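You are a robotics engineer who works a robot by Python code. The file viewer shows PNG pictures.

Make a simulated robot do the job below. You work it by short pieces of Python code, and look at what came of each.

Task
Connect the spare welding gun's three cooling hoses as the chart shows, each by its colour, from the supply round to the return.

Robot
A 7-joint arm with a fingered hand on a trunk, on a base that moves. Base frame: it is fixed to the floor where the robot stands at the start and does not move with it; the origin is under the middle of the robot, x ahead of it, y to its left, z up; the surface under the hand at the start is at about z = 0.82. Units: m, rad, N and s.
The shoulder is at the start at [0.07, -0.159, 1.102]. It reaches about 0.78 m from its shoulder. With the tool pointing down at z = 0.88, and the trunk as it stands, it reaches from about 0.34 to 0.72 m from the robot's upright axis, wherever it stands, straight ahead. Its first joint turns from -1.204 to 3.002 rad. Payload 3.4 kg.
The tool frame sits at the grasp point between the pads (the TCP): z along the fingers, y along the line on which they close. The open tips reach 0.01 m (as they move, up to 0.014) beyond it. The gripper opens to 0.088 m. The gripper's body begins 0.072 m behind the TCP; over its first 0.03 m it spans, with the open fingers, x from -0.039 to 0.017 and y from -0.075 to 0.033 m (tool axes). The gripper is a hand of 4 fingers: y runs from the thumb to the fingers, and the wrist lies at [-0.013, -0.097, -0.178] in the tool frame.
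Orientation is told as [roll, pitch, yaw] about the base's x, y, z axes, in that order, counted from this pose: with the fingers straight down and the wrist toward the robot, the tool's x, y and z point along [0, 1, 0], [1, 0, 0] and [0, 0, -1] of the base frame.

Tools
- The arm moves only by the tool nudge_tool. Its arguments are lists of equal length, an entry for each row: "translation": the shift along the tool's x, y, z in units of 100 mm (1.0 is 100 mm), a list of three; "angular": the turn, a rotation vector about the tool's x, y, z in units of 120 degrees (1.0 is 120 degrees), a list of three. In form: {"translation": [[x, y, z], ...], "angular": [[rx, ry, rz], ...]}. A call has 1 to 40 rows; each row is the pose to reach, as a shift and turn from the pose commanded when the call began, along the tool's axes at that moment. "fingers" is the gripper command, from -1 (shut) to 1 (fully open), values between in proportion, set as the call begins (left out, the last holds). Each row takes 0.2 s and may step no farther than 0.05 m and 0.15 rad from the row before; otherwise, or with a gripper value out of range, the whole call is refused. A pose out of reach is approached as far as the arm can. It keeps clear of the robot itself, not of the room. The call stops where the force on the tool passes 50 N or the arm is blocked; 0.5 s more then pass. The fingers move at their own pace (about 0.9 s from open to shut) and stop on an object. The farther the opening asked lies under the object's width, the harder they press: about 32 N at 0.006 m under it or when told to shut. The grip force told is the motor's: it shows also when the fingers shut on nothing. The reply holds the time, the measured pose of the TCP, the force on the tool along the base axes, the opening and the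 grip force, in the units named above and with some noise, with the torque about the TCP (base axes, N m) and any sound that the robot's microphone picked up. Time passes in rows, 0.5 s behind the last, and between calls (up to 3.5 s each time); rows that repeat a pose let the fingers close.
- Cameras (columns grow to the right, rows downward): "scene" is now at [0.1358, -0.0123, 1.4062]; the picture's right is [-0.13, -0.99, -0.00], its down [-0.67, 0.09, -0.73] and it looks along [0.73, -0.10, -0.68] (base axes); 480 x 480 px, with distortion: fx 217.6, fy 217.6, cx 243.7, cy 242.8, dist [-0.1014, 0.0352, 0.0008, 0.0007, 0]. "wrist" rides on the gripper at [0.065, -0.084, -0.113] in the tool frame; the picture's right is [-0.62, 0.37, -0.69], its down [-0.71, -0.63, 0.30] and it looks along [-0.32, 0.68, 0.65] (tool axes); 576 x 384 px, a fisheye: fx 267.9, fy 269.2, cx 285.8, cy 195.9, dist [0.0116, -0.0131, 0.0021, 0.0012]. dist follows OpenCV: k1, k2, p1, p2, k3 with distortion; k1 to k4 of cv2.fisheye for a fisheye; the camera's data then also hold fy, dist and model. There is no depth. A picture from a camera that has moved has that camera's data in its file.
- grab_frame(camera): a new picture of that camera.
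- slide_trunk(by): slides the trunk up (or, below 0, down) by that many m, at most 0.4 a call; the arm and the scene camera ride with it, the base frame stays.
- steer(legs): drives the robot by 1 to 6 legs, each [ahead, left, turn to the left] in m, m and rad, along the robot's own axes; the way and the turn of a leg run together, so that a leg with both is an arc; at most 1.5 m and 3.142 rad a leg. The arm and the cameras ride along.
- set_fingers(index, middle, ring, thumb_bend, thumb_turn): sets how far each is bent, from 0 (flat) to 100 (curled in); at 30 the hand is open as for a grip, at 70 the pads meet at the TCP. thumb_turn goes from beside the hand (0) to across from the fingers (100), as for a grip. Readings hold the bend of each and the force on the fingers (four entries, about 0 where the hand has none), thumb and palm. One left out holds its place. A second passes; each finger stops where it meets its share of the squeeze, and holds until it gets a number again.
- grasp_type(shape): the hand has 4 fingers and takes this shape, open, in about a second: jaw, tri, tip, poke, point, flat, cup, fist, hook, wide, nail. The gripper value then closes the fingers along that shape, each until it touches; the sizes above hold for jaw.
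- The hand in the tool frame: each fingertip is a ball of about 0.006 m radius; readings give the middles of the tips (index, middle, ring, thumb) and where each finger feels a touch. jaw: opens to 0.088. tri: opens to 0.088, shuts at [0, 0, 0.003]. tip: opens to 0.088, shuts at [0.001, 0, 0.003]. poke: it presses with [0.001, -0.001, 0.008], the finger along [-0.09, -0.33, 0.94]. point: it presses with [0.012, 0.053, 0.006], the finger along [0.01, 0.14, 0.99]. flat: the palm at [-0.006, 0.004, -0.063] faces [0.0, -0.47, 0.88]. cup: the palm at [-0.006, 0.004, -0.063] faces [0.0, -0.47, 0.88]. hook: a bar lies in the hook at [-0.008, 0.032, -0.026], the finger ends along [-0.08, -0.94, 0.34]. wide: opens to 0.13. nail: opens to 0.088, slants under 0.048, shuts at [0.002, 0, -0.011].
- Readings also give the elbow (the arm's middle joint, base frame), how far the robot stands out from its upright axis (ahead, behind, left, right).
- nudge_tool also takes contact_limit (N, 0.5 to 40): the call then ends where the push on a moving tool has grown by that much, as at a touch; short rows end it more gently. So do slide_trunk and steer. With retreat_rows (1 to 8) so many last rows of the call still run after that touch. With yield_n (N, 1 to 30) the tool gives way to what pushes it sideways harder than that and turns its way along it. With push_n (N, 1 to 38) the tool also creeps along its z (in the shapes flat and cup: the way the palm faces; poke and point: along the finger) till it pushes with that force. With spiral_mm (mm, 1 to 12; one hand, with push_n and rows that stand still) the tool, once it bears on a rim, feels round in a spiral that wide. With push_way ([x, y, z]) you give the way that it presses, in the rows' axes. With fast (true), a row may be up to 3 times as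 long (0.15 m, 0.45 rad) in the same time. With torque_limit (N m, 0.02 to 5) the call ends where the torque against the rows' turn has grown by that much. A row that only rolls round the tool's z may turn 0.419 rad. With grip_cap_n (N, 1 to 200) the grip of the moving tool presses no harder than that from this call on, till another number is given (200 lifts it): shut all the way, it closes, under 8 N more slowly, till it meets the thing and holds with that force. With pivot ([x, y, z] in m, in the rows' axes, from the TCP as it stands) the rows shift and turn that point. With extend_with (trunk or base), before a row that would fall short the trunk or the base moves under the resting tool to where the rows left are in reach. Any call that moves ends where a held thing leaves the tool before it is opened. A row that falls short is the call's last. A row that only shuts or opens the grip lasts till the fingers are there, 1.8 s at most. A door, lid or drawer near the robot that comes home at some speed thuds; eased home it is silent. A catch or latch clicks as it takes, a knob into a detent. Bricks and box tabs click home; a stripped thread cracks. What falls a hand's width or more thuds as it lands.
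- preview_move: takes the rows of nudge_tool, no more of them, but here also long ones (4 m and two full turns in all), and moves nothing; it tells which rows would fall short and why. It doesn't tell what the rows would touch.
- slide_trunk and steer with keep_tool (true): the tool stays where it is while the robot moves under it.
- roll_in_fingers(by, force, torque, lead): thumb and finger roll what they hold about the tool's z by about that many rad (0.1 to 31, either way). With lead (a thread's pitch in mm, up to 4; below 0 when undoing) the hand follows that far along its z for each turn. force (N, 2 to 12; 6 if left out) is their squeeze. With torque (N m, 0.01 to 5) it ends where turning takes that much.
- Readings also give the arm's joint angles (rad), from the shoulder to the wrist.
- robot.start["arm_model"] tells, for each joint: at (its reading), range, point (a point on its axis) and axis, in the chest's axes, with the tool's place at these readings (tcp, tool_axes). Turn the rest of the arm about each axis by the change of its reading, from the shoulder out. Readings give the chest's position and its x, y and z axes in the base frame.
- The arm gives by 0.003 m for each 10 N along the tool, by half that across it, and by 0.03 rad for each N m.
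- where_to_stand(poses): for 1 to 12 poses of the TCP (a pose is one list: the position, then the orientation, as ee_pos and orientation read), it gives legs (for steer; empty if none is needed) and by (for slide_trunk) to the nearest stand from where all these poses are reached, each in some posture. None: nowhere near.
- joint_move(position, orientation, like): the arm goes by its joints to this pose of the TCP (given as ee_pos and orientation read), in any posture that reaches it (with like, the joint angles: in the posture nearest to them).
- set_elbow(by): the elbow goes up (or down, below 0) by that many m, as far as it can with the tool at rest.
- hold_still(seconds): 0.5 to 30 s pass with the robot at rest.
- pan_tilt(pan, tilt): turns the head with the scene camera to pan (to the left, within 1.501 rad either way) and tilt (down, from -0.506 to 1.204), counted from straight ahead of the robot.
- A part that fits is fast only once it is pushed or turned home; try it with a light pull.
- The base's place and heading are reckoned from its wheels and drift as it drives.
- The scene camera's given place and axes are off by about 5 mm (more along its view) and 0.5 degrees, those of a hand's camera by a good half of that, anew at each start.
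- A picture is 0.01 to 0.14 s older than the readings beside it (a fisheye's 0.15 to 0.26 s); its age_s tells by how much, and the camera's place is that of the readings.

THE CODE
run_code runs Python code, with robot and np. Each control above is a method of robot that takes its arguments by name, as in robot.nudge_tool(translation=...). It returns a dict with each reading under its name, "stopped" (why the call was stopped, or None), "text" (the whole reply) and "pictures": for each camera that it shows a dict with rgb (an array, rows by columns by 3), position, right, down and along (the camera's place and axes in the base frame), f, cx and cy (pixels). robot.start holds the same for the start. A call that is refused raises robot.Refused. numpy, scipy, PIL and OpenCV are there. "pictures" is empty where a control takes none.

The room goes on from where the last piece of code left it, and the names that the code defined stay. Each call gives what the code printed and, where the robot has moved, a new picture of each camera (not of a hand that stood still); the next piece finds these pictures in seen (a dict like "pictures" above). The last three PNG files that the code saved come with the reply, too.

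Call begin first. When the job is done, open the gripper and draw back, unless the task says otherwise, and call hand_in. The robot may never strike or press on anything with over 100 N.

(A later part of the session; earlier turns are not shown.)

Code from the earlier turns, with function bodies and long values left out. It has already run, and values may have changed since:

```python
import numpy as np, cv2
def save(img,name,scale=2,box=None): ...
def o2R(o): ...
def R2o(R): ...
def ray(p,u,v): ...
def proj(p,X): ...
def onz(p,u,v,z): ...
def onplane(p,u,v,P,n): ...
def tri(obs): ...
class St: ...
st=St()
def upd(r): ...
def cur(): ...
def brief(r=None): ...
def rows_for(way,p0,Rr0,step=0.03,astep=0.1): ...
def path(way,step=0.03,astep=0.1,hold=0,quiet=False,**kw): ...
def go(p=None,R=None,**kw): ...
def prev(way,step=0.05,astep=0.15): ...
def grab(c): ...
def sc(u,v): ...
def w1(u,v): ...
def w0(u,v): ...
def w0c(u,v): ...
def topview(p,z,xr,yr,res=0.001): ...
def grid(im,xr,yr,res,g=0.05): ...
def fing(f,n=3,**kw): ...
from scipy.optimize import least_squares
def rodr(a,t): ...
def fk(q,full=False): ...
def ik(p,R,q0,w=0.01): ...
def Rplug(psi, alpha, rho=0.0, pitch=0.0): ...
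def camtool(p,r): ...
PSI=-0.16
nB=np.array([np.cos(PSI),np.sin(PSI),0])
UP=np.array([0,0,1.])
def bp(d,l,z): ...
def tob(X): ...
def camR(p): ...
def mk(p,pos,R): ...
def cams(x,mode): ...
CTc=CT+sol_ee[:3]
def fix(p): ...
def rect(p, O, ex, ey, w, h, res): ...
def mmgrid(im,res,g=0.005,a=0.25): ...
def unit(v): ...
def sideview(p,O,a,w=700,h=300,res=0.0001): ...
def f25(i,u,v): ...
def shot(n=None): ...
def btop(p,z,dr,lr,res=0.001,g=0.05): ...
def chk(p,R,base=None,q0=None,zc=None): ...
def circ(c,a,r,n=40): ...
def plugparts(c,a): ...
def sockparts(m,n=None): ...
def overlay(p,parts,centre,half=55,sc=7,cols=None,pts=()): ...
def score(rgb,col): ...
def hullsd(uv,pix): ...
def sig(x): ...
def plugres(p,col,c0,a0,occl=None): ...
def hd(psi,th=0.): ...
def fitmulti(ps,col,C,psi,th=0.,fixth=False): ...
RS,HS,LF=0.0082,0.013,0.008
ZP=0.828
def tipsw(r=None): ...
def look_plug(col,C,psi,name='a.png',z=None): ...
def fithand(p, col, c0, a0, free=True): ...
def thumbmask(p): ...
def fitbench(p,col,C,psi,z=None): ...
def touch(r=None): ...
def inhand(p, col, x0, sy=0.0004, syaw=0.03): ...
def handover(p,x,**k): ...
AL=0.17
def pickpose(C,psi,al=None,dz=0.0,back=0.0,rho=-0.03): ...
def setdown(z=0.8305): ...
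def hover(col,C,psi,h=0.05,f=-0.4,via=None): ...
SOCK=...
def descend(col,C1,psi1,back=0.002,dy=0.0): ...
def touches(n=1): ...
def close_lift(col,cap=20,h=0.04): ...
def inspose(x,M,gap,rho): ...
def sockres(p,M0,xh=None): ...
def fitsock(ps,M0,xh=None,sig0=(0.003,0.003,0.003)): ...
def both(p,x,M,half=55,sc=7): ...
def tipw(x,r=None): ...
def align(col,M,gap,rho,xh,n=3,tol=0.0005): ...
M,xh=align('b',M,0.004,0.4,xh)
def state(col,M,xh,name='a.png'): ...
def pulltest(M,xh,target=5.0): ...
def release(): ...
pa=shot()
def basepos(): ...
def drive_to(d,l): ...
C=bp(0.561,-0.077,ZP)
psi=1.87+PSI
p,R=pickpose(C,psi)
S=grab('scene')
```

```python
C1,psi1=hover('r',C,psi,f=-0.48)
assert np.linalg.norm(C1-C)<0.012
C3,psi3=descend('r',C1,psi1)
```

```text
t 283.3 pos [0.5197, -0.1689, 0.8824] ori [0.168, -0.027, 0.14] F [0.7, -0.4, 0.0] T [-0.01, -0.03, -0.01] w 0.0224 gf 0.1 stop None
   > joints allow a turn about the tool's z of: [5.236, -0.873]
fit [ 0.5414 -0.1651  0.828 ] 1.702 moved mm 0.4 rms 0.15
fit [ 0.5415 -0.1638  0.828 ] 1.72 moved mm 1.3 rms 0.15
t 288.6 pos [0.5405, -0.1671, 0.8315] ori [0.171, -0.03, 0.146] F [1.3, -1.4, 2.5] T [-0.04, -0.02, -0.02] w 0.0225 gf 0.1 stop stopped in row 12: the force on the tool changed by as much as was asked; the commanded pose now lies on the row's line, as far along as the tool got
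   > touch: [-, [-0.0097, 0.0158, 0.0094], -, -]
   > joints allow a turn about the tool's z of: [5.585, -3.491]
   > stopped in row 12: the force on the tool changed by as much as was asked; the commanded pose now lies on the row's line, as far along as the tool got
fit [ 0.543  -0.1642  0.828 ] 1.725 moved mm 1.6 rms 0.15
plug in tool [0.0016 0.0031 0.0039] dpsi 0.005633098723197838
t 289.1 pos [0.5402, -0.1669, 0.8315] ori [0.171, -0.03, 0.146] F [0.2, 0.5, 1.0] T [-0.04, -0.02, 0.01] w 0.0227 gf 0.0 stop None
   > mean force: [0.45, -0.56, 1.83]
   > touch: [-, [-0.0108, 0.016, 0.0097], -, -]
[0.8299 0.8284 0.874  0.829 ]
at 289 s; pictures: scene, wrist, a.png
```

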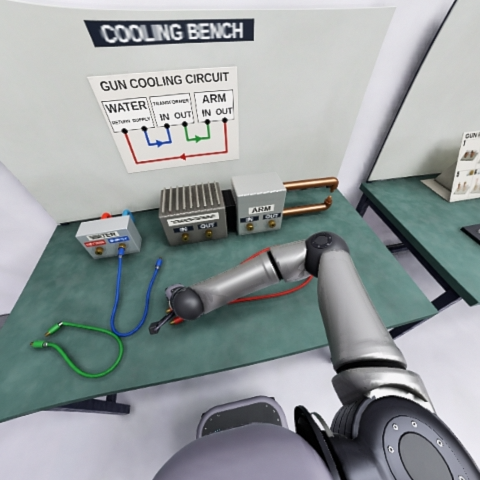

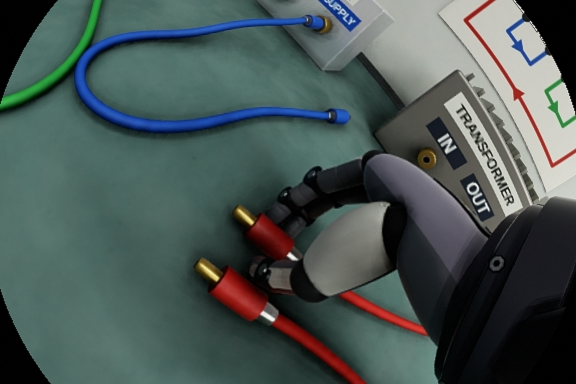

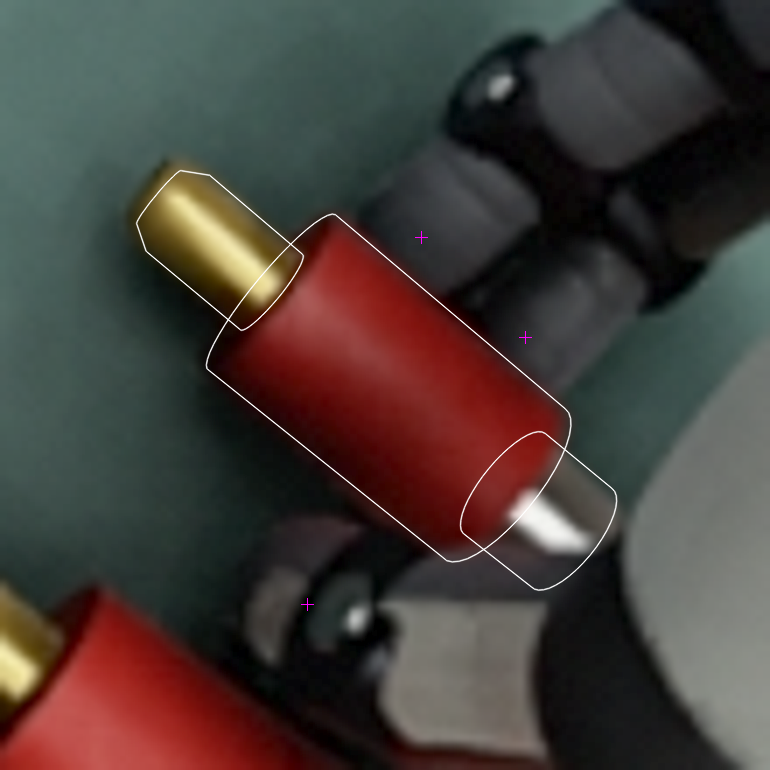

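```python
p0,R=cur(); go(p0+[0,0,-0.0015],R,step=0.001,hold=2)
xh=close_lift('r')
```

```text
t 290.0 pos [0.5413, -0.1665, 0.8309] ori [0.17, -0.032, 0.148] F [0.6, 0.4, 5.1] T [-0.04, -0.05, 0.05] w 0.0227 gf 0.2 stop None
   > mean force: [0.26, -0.05, 5.06]
   > touch: [-, [-0.0114, 0.0156, 0.0102], -, [-0.0057, -0.0201, 0.0088]]
   > joints allow a turn about the tool's z of: [5.585, -3.491]
t 292.5 pos [0.5415, -0.1684, 0.8302] ori [0.172, -0.031, 0.145] F [0.1, 0.7, 4.7] T [0.0, -0.02, 0.0] w 0.0128 gf 20.3 stop None
   > mean force: [1.1, 0.22, 4.88]
   > touch: [[0.008, 0.0078, 0.0031], [-0.0092, 0.0091, 0.0033], -, [0.0005, -0.0096, 0.0021]]
   > joints allow a turn about the tool's z of: [5.585, -3.491]
in hand [ 0.0014  0.001   0.0027 -0.0814  0.1364] tip [ 0.026  -0.001   0.0061] rms 0.188
  centre height on bench 0.8278068683932847
t 295.7 pos [0.5403, -0.1659, 0.8685] ori [0.172, -0.029, 0.143] F [-0.5, 0.2, -1.2] T [0.01, 0.0, 0.01] w 0.0119 gf 14.0 stop None
   > touch: [[0.0082, 0.0086, 0.003], [-0.0068, 0.0077, 0.0022], -, [-0.0002, -0.0094, 0.0024]]
   > joints allow a turn about the tool's z of: [5.236, -0.873]
in hand [ 0.0013  0.0008  0.0034 -0.0838  0.1081] tip [ 0.0261 -0.0013  0.0061] rms 0.19
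at 296 s; pictures: scene, wrist, a.png
```

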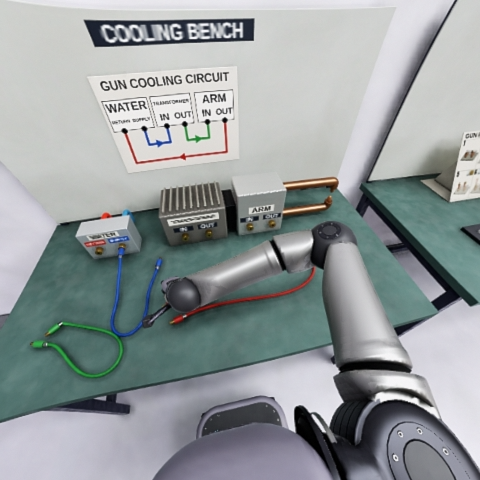

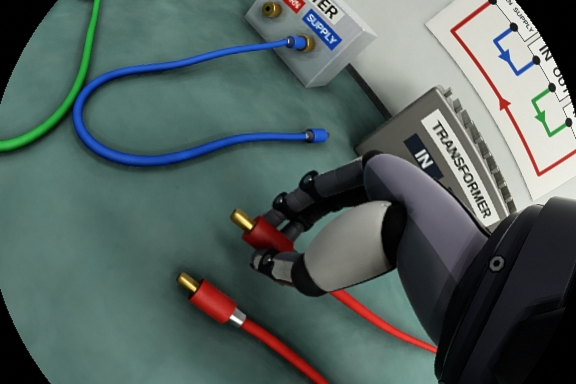

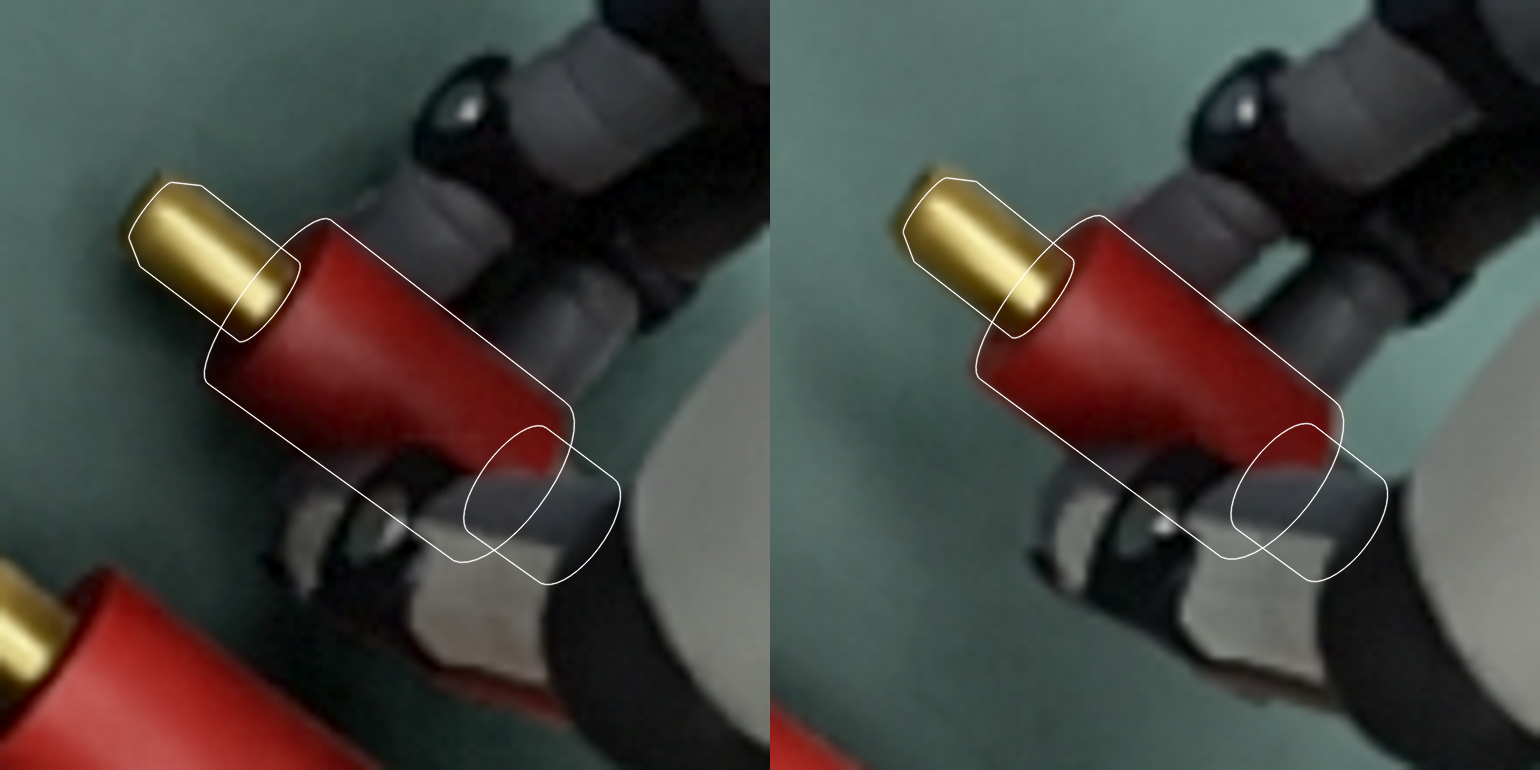

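```python
LN=0.0128
way=[(bp(0.58,-0.16,1.0),Rplug(1.5,AL,0,0.3)),(bp(0.62,-0.40,1.15),Rplug(1.2,AL,0,0.7)),(bp(0.62,-0.66,1.15),Rplug(0.8,AL,0,0.7))]
prev(way+[(bp(0.66,-0.70,0.98),Rplug(0.6,AL,0,0.4)),(bp(0.73,-0.62,0.84),Rplug(0.5,AL))])
r=path(way,step=0.018)
```

```text
every row is in reach
fingertips at the last pose, as now bent (base frame): [[0.639, -0.735, 0.838], [0.626, -0.743, 0.837], [0.598, -0.741, 0.891], [0.62, -0.719, 0.839]]
t 304.7 pos [0.5081, -0.7514, 1.1497] ori [0.868, 0.001, -0.767] F [0.2, -0.2, -0.2] T [0.03, 0.01, -0.03] w 0.0112 gf 14.0 stop None
   > touch: [[0.0064, 0.0071, 0.0037], [-0.0076, 0.0078, 0.0029], -, [-0.0001, -0.0093, 0.003]]
   > joints allow a turn about the tool's z of: [1.571, -0.349]
at 305 s; pictures: scene, wrist
```

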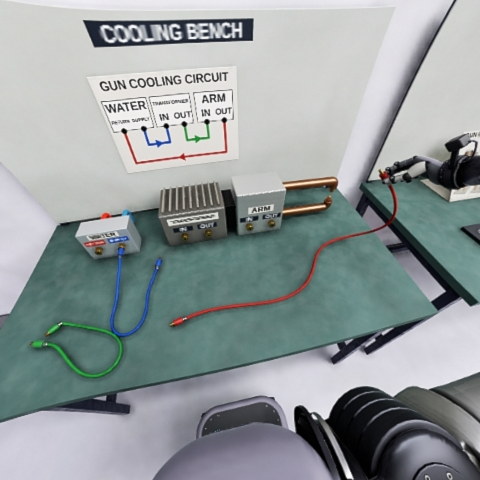

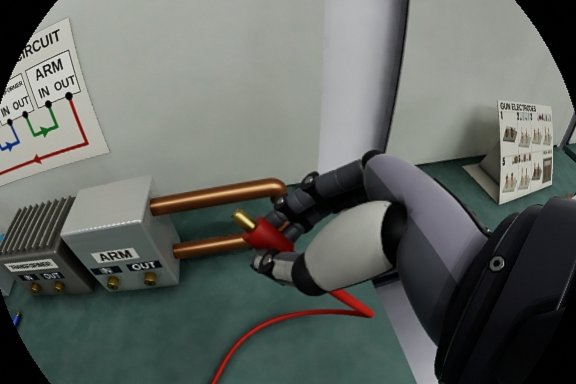

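```python
way=[(bp(0.69,-0.66,1.05),Rplug(0.9,AL,0,0.6)),(bp(0.73,-0.60,0.93),Rplug(1.1,AL,0,0.3)),(bp(0.73,-0.55,0.845),Rplug(1.2,AL))]
prev(way)
r=path(way,step=0.012)
```

```text
every row is in reach
fingertips at the last pose, as now bent (base frame): [[0.649, -0.656, 0.845], [0.645, -0.671, 0.842], [0.623, -0.686, 0.897], [0.624, -0.654, 0.844]]
t 312.8 pos [0.6381, -0.661, 0.8457] ori [0.178, -0.004, -0.368] F [0.9, -0.3, -0.2] T [-0.04, -0.02, 0.03] w 0.0131 gf 14.2 stop None
   > touch: [[0.0064, 0.0083, 0.0028], [-0.0073, 0.0085, 0.0023], -, [0.0007, -0.0091, 0.0017]]
   > joints allow a turn about the tool's z of: [1.571, 0.0]
at 313 s; pictures: scene, wrist
```

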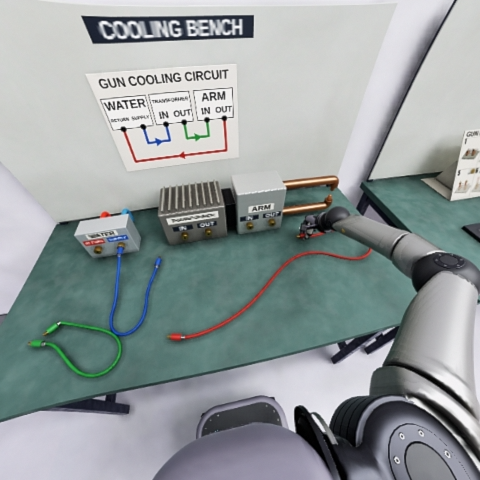

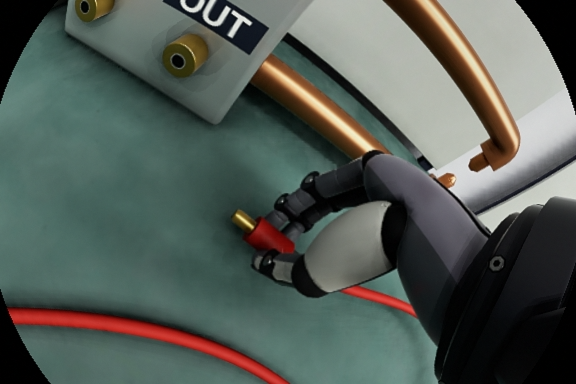

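```python
pR=shot()
setdown()
r=go(bp(0.60,-0.42,1.0),Rplug(1.0,AL,0.1)); pa=shot()
save(btop(pa,0.824,(0.35,0.95),(-0.9,0.0),0.0008),'b.png',1)
r=go(bp(0.66,-0.30,0.93),Rplug(0.6,0.3,0.0)); pb=shot()
S=grab('scene'); save(btop(S,0.824,(0.30,0.95),(-1.0,0.3),0.001),'a.png',1)
save(pb,'c.png',2.5)
```

```text
t 316.0 pos [0.6367, -0.6601, 0.831] ori [0.171, -0.004, -0.369] F [0.4, 0.6, -0.5] T [0.01, 0.03, 0.03] w 0.0131 gf 14.4 stop None
   > touch: [[0.0067, 0.0078, 0.003], [-0.0071, 0.0077, 0.0015], -, [-0.0006, -0.0086, 0.0014]]
   > joints allow a turn about the tool's z of: [1.571, 0.0]
t 322.1 pos [0.5279, -0.5136, 0.9982] ori [0.169, 0.104, -0.57] F [0.0, 0.2, -0.5] T [0.02, 0.02, 0.03] w 0.027 gf 0.1 stop None
   > joints allow a turn about the tool's z of: [5.76, -0.698]
t 324.4 pos [0.605, -0.399, 0.9309] ori [0.303, -0.001, -0.971] F [-0.6, -0.1, 0.0] T [0.0, -0.02, 0.0] w 0.027 gf 0.1 stop None
   > joints allow a turn about the tool's z of: [4.538, -4.538]
at 325 s; pictures: scene, wrist, b.png, a.png, c.png
```

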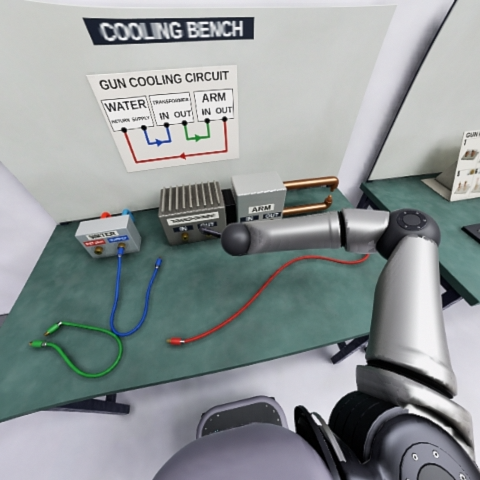

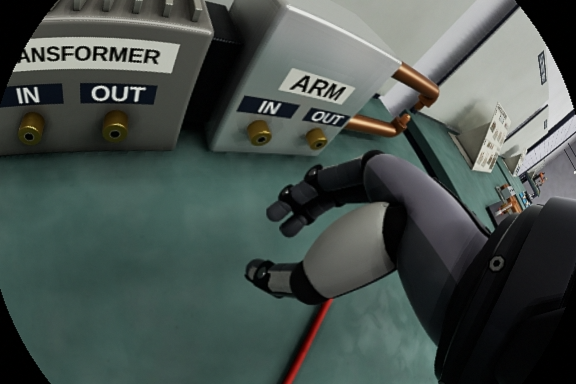

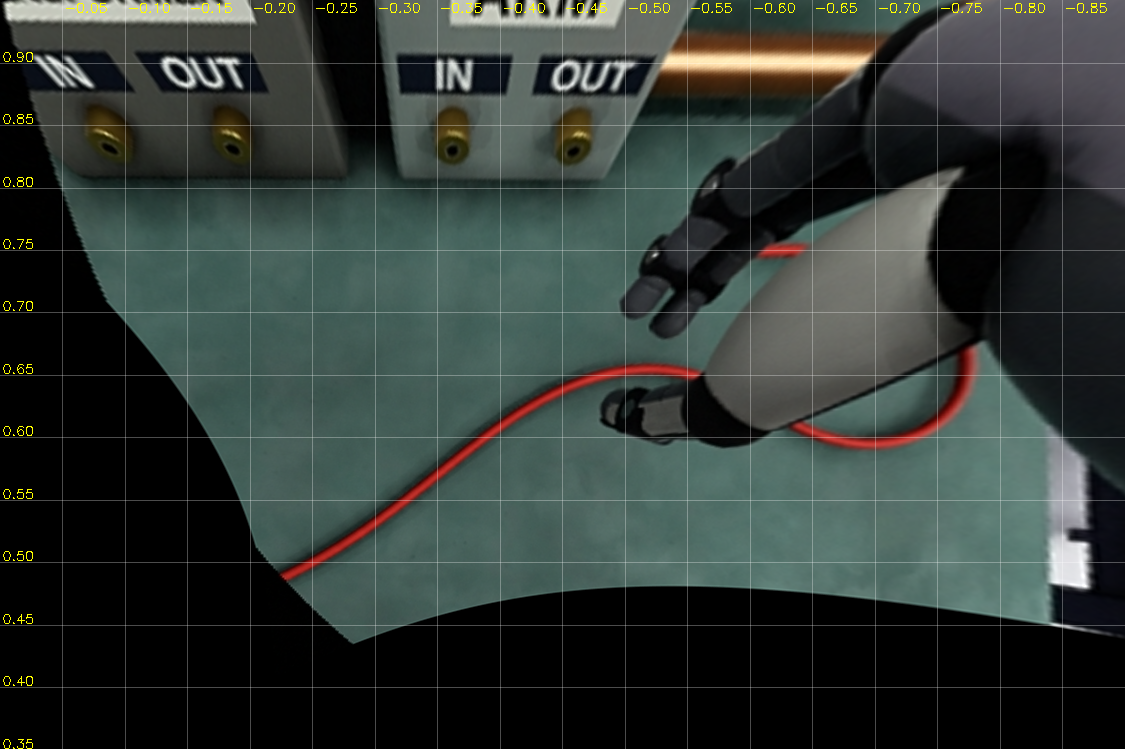

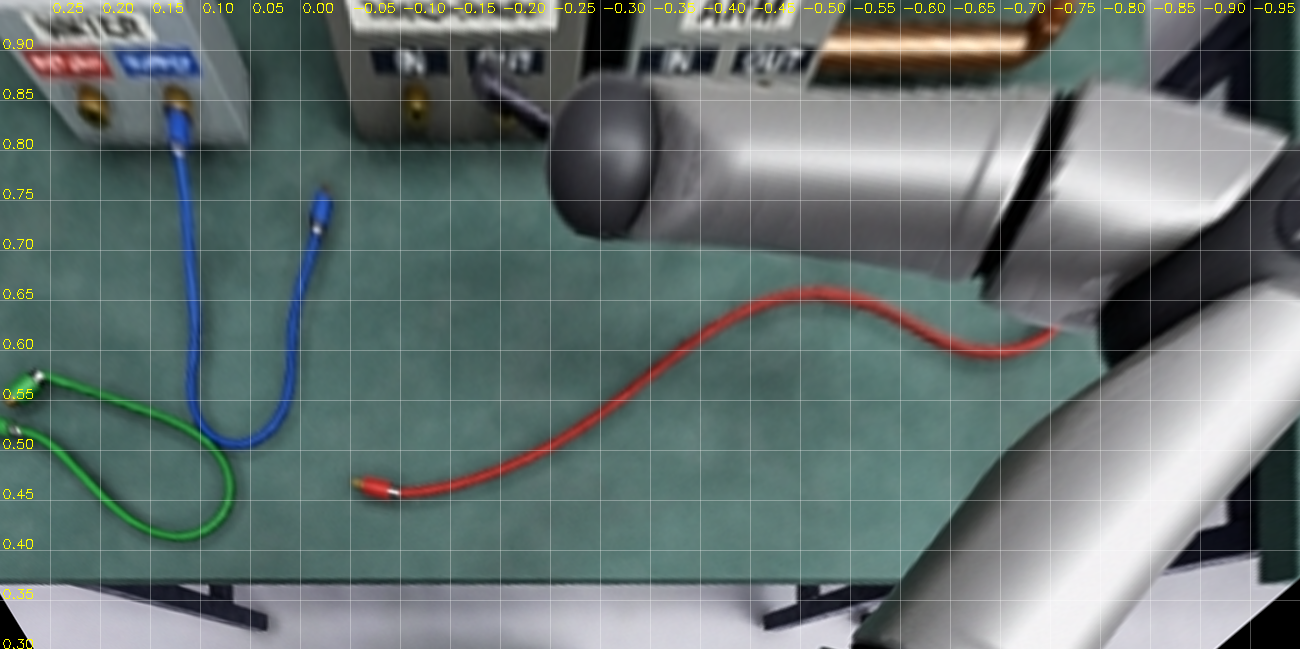

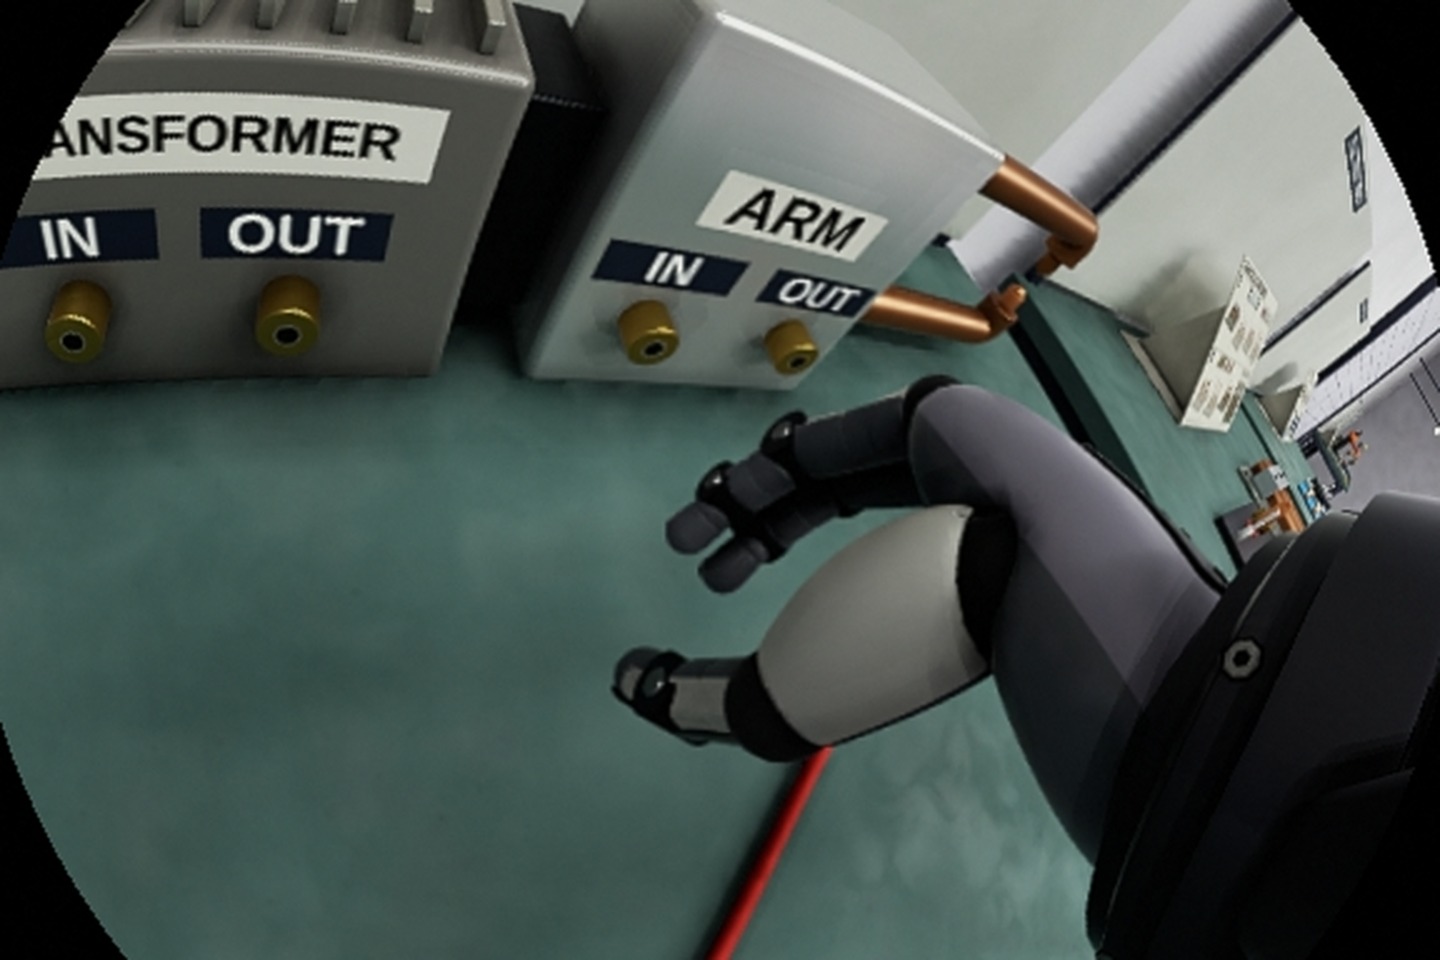

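```python
def q25(p,u,v): return (p,(u+.5)/2.5-.5,(v+.5)/2.5-.5)
hole=dict(tin=(72,341),tout=(287,335),ain=(654,348),aout=(798,359))
for k,uv in hole.items():
    M0=onz(*q25(pb,*uv),0.868); print(k,tob(M0))
    SOCK[k]=fitsock([pa,pb]+([pR] if k=='aout' else []),M0)
def P2(u,v): return (pa,*proj(pa,bp(0.95-(v)*0.0008,0-(u)*0.0008,0.824)))
for k,uv in dict(tin=(110,147),tout=(232,148),ain=(452,150),aout=(572,150)).items():
    X,e=tri([P2(*uv),q25(pb,*hole[k])]); print(k,tob(X),e)
print('arm top corners',tob(onplane(*q25(pb,722,14),bp(0.812,0,0),nB)),tob(onplane(*q25(pb,1003,158),bp(0.812,0,0),nB)))
go(bp(0.60,-0.30,1.0),Rplug(0.5,AL))
drive_to(0.135,0.13)
```

```text
tin [ 0.7948 -0.1261  0.868 ]
socket [ 0.7912 -0.1275  0.87  ] shift mm [-3.6 -1.4  2. ] rad 0.0117 rms 0.139
tout [ 0.7939 -0.211   0.868 ]
socket [ 0.7912 -0.2109  0.8691] shift mm [-2.6  0.1  1.1] rad 0.0117 rms 0.135
ain [ 0.7932 -0.3614  0.868 ]
socket [ 0.7924 -0.361   0.8676] shift mm [-0.8  0.3 -0.4] rad 0.0116 rms 0.127
aout [ 0.794  -0.4444  0.868 ]
socket [ 0.7953 -0.4459  0.866 ] shift mm [ 1.3 -1.5 -2. ] rad 0.0117 rms 0.138
tin [ 0.7935 -0.1264  0.8681] [0.9, 0.9]
tout [ 0.791  -0.2111  0.87  ] [0.8, 0.8]
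ain [ 0.7917 -0.3608  0.8681] [1.1, 1.1]
aout [ 0.7919 -0.443   0.8682] [1.4, 1.4]
arm top corners [ 0.812  -0.3237  1.0059] [ 0.812  -0.482   1.0033]
t 326.4 pos [0.5442, -0.3912, 1.0018] ori [0.171, 0.002, -1.074] F [-0.6, 0.6, -0.1] T [0.0, 0.0, 0.02] w 0.027 gf 0.1 stop None
   > joints allow a turn about the tool's z of: [4.363, -1.745]
t 329.0 pos [0.6137, -0.0485, 1.0017] ori [0.169, 0.001, -1.077] F [0.6, 0.3, -0.5] T [0.02, 0.01, 0.02] w 0.027 gf 0.1 stop None
base (array([0.1332, 0.1482]), -0.011999999999999983)
at 329 s; pictures: scene, wrist
```

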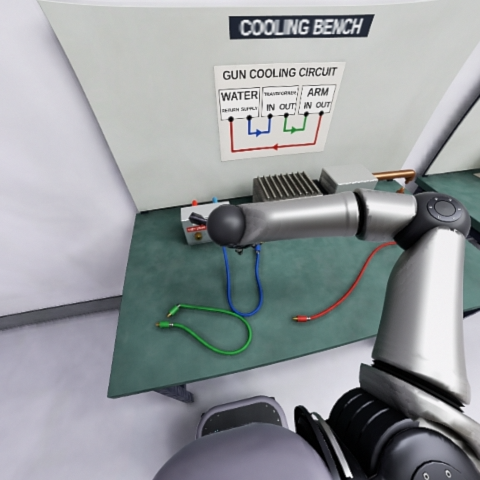

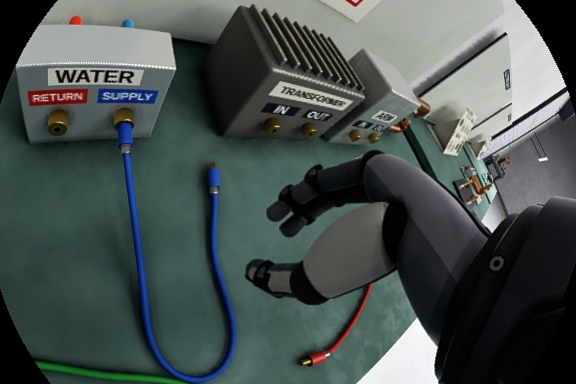

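```python
C=bp(0.74,-0.024,ZP); psi=-0.22+PSI
q=shot(); C,psi,e=fitbench(q,'b',C,psi); print(tob(C),psi-PSI,e)
p,R=pickpose(C,psi); print('camera at pick',tob(p+R@CTc))
prev([(p+[0,0,0.05]-0.02*R[:,1],R),(p,R)])
C1,psi1=hover('b',C,psi,f=-0.4)
```

```text
[ 0.7381 -0.0205  0.828 ] -0.2298342731156582 0.08839136891336628
camera at pick [0.7991 0.0537 0.9496]
every row is in reach
fingertips at the last pose, as now bent (base frame): [[0.725, -0.158, 0.83], [0.712, -0.153, 0.826], [0.701, -0.12, 0.873], [0.733, -0.12, 0.828]]
t 332.0 pos [0.732, -0.1196, 0.8807] ori [0.171, -0.031, -1.961] F [1.1, -0.8, 0.4] T [-0.03, 0.02, -0.01] w 0.027 gf 0.1 stop None
   > joints allow a turn about the tool's z of: [0.349, -2.269]
fit [ 0.7265 -0.1406  0.828 ] -0.413 moved mm 3.0 rms 0.1
at 332 s; pictures: scene, wrist, a.png
```

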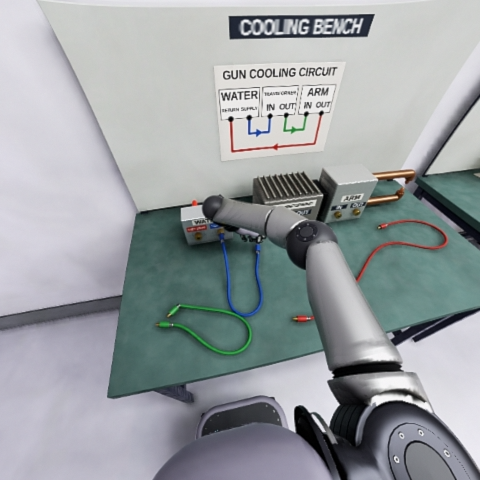

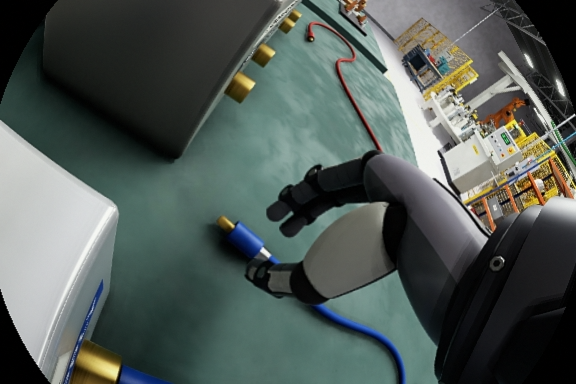

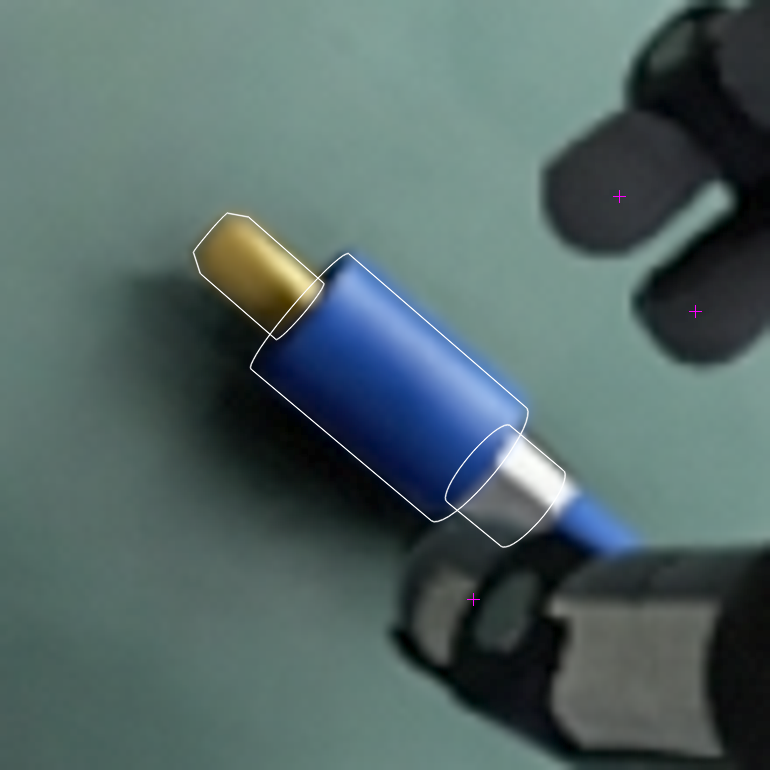

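```python
def descend(col,C1,psi1,back=0.002,dy=0.0,dpsi=0.0,rho=-0.03):
    p,R=pickpose(C1,psi1+dpsi,back=back,rho=rho)
    go(p+[0,0,0.02]+dy*R[:,1],R,step=0.015,quiet=True,contact_limit=8)
    assert st.r['stopped'] is None,st.r['stopped']
    C2,psi2=look_plug(col,C1,psi1)
    assert np.linalg.norm(C2-C1)<0.005 and abs(psi2-psi1)<0.15,'fit jumped'
    p,R=pickpose(C2,psi2+dpsi,back=back,rho=rho); p=p+dy*R[:,1]
    r=path([(p+[0,0,0.016],R),(p+[0,0,-0.004],R)],step=0.002,contact_limit=6)
    C3,psi3=look_plug(col,C2,psi2)
    p0,R=cur(); print('plug in tool',R.T@(C3-p0),'dpsi',psi3-psi2); brief(); print(tipsw()[:,2])
    return C3,psi3
C3,psi3=descend('b',C1,psi1,dpsi=0.12,rho=-0.01)
```

```text
fit [ 0.7257 -0.1416  0.828 ] -0.386 moved mm 1.3 rms 0.09
t 339.1 pos [0.7237, -0.1425, 0.8312] ori [0.167, -0.013, -1.84] F [0.6, -0.2, 1.2] T [-0.01, -0.01, -0.01] w 0.0275 gf 0.0 stop stopped in row 13: the force on the tool changed by as much as was asked; the commanded pose now lies on the row's line, as far along as the tool got
   > touch: [-, [-0.0102, 0.0179, 0.01], -, -]
   > joints allow a turn about the tool's z of: [0.524, -3.665]
   > stopped in row 13: the force on the tool changed by as much as was asked; the commanded pose now lies on the row's line, as far along as the tool got
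fit [ 0.7241 -0.1439  0.828 ] -0.346 moved mm 2.9 rms 0.11
plug in tool [0.0002 0.0012 0.0037] dpsi 0.03959300320566966
t 339.6 pos [0.7237, -0.1425, 0.8316] ori [0.167, -0.013, -1.84] F [1.1, -0.3, 2.8] T [-0.01, 0.02, 0.02] w 0.0273 gf 0.0 stop None
   > mean force: [0.81, -0.44, 1.68]
   > touch: [-, [-0.0111, 0.0183, 0.01], -, -]
[0.8307 0.8275 0.8734 0.8293]
at 340 s; pictures: scene, wrist, a.png
```

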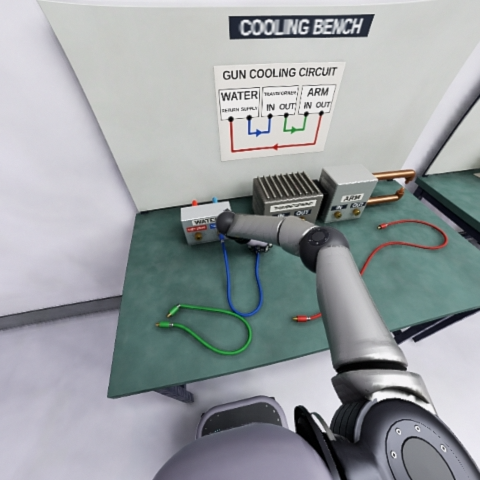

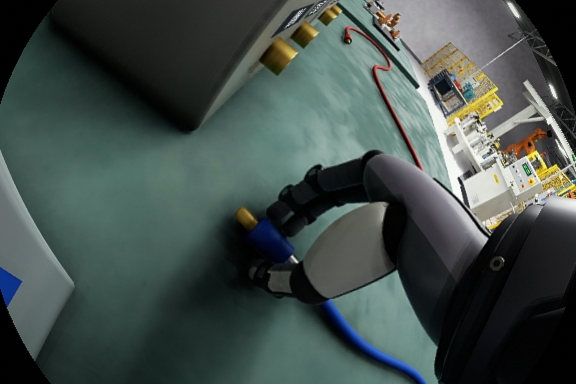

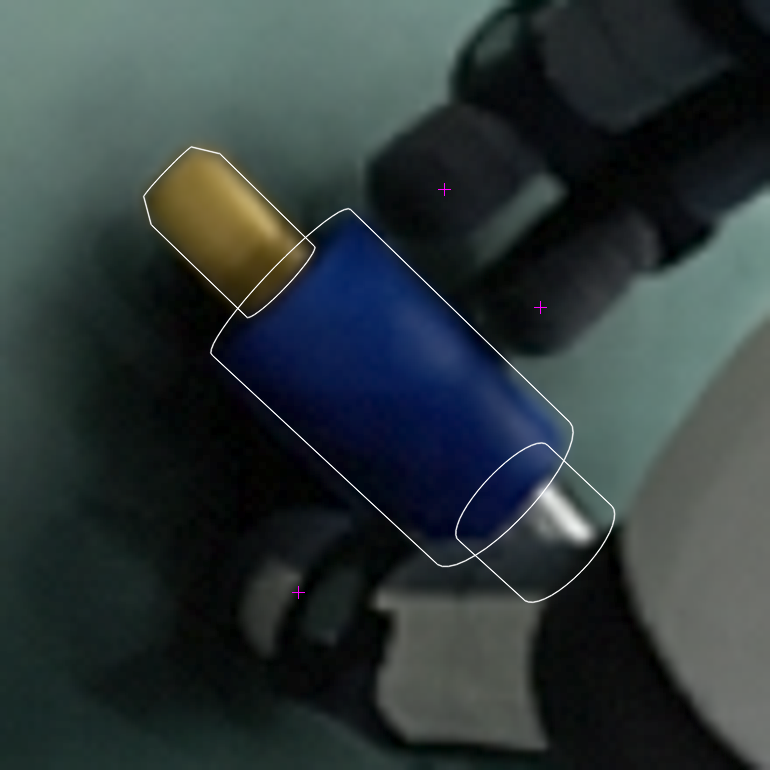

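```python
p0,R=cur(); a=hd(psi3)
path([(p0+[0,0,0.002],R),(p0+[0,0,0.002]-0.0027*a,R),(p0+[0,0,-0.002]-0.0027*a,R)],step=0.001,hold=2)
C3,psi3=look_plug('b',C3,psi3); p0,R=cur(); print('plug in tool',R.T@(C3-p0))
xh=close_lift('b'); print(touches(3))
```

```text
t 342.0 pos [0.722, -0.1408, 0.8298] ori [0.167, -0.015, -1.84] F [-0.2, -0.9, 3.6] T [-0.09, 0.06, 0.04] w 0.0277 gf 0.0 stop None
   > mean force: [0.91, -0.83, 3.24]
   > touch: [-, [-0.0112, 0.0167, 0.0087], -, -]
   > joints allow a turn about the tool's z of: [0.698, -3.665]
fit [ 0.7258 -0.1419  0.828 ] -0.345 moved mm 2.6 rms 0.1
plug in tool [0.0038 0.0002 0.0026]
t 345.4 pos [0.7221, -0.1406, 0.8294] ori [0.167, -0.013, -1.84] F [0.8, -0.9, 3.4] T [-0.01, 0.0, 0.02] w 0.0117 gf 19.7 stop None
   > mean force: [0.44, -0.54, 2.82]
   > touch: [[0.0078, 0.0069, 0.0026], [-0.0082, 0.0075, 0.0044], -, [-0.001, -0.0104, 0.0022]]
   > joints allow a turn about the tool's z of: [0.698, -3.665]
in hand [ 0.0062  0.0008  0.0037 -0.0438  0.2406] tip [ 0.0312 -0.0003  0.0099] rms 0.132
  centre height on bench 0.8273525191744542
t 348.5 pos [0.7214, -0.1392, 0.8696] ori [0.166, -0.013, -1.841] F [0.7, 0.2, -1.2] T [-0.04, 0.01, -0.02] w 0.0069 gf 13.5 stop None
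   > touch: [[0.0076, 0.0065, 0.0044], [-0.0074, 0.0059, 0.0023], -, [-0.0005, -0.0102, 0.003]]
   > joints allow a turn about the tool's z of: [0.698, -3.84]
in hand [ 0.0062  0.0006  0.0061 -0.0748  0.2009] tip [ 0.0314 -0.0013  0.0113] rms 0.115
[[ 0.0073  0.0062  0.0041]
 [-0.0075  0.006   0.0029]
 [-0.0003 -0.0103  0.0032]]
at 351 s; pictures: scene, wrist, a.png
```

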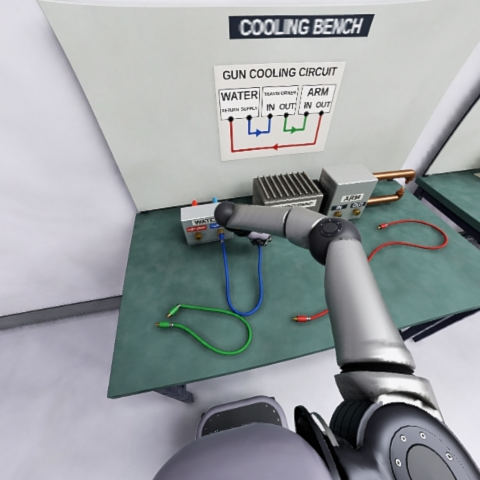

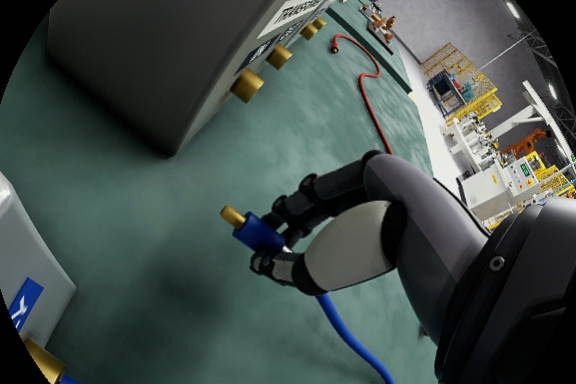

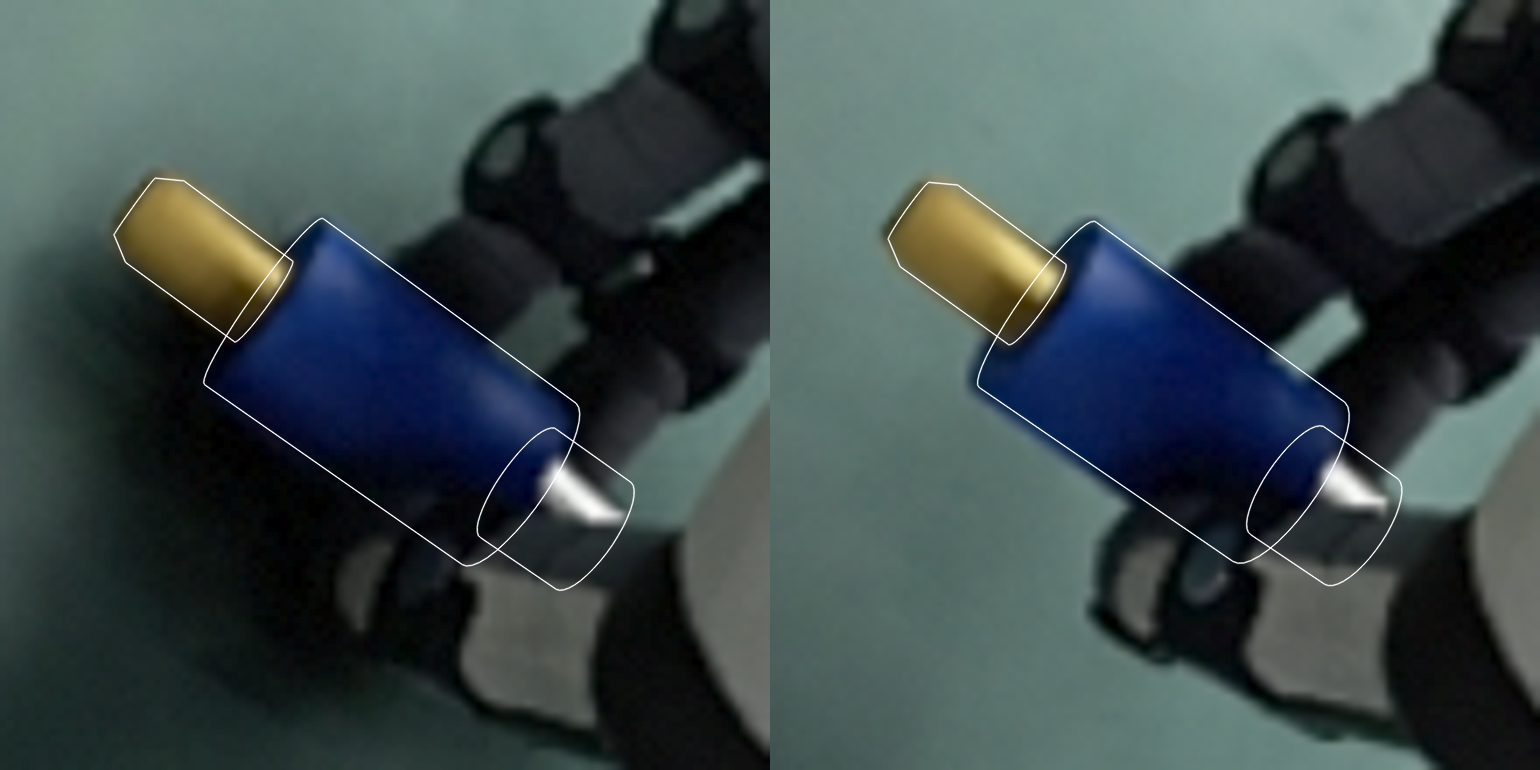

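```python
def inhand(p,col,x0,sy=0.0001,syaw=0.05,spit=0.008):
    Rt=o2R(p['ori']); P0=p['ee']; x=np.array(x0,float); occ=thumbmask(p)
    for it in range(3):
        f=plugres(p,col,P0+Rt@x[:3],Rt@hd(x[3],x[4]),occ)
        o=least_squares(lambda x:np.r_[f(P0+Rt@x[:3],Rt@hd(x[3],x[4])),(x[1]-x0[1])/sy,(x[3]-x0[3])/syaw,(x[4]-x0[4])/spit],x,x_scale=[.001,.001,.001,.05,.05],max_nfev=20); x=o.x
    tip=x[:3]+(HS+LN)*hd(x[3],x[4])
    print('in hand',x,'tip',tip,'rms',round(o.fun.std(),3))
    return x
def prior(xh,n=3):
    t=touches(n); x0=xh.copy(); x0[4]=AL+0.005
    yi=t[0,1]+xh[3]*(xh[0]-t[0,0])-0.0082; yt=t[2,1]+xh[3]*(xh[0]-t[2,0])+0.0082
    x0[1]=(yi+yt)/2+0.0011; print('touch',t.ravel(),'yaw by touch',round((t[0,1]-t[1,1])/(t[0,0]-t[1,0]),3),'y0',round(x0[1],4))
    return x0
def align(col,M,gap,rho,xh,n=3,tol=0.0006):
    x0=prior(xh)
    for i in range(n):
        p,R=inspose(xh,M,gap,rho); go(p,R,step=0.008,astep=0.05,quiet=True,contact_limit=6); assert st.r['stopped'] is None,st.r['stopped']
        q=shot(); xh=inhand(q,col,x0)
        M1=fitsock([q],M,xh,sig0=(0.002,0.002,0.0002))
        T,a=tipw(xh); e=tob(T-M1); print('   tip - mouth (d,l,z) mm',(e*1000).round(1),'axis',tob(a),'camera',tob(q['position']))
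        M=M1
        if np.hypot(e[1],e[2])<tol: break
    save(both(q,xh,M,half=55,sc=8),'a.png',1)
    return M,xh
def approach(col,M,xh,rho=0.6):
    x0=prior(xh); xh=inhand(shot(),col,x0); ps=[]
    for gap,rh in [(0.045,0.1),(0.028,rho)]:
        p,R=inspose(xh,M,gap,rh); go(p,R,step=0.012,astep=0.06); ps.append(shot())
    xh=inhand(ps[-1],col,x0)
    for q in ps: fitsock([q],M,xh,sig0=(0.006,0.006,0.0005))
    M=fitsock(ps,M,xh,sig0=(0.006,0.006,0.001))
    save(np.hstack([both(q,xh,M,half=70,sc=5) for q in ps]),'a.png',1)
    return M,xh
xh[3]=-0.09
M=bp(0.793,-0.1265,0.8683)
M,xh=approach('b',M,xh)
```

```text
touch [ 0.0067  0.0059  0.0036 -0.0069  0.0058  0.003  -0.0002 -0.01    0.003 ] yaw by touch 0.01 y0 -0.0012
in hand [ 0.0072 -0.0012  0.0037 -0.09    0.1741] tip [ 0.0325 -0.0035  0.0081] rms 0.105
t 354.8 pos [0.6853, -0.2408, 0.8705] ori [0.167, 0.101, -1.813] F [-0.3, -0.4, -0.3] T [0.0, -0.01, -0.01] w 0.0069 gf 14.7 stop None
   > touch: [[0.007, 0.006, 0.0041], [-0.007, 0.0063, 0.0034], -, [0.0006, -0.0105, 0.0034]]
   > joints allow a turn about the tool's z of: [1.047, -1.745]
t 357.6 pos [0.7021, -0.2437, 0.8689] ori [0.113, 0.599, -1.836] F [0.2, 0.2, 0.0] T [0.0, -0.03, 0.01] w 0.0068 gf 14.2 stop None
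   > touch: [[0.0067, 0.0058, 0.0043], [-0.0064, 0.0065, 0.0028], -, [0.0011, -0.0101, 0.0037]]
   > joints allow a turn about the tool's z of: [0.524, -1.396]
in hand [ 0.007  -0.0012  0.0037 -0.0802  0.1707] tip [ 0.0324 -0.0033  0.008 ] rms 0.102
socket [ 0.7959 -0.128   0.8691] shift mm [ 2.9 -1.5  0.8] rad 0.0119 rms 0.145
socket [ 0.7955 -0.1274  0.8689] shift mm [ 2.5 -0.9  0.6] rad 0.0118 rms 0.102
socket [ 0.7955 -0.1275  0.8702] shift mm [ 2.5 -1.   1.9] rad 0.0118 rms 0.121
at 358 s; pictures: scene, wrist, a.png
```

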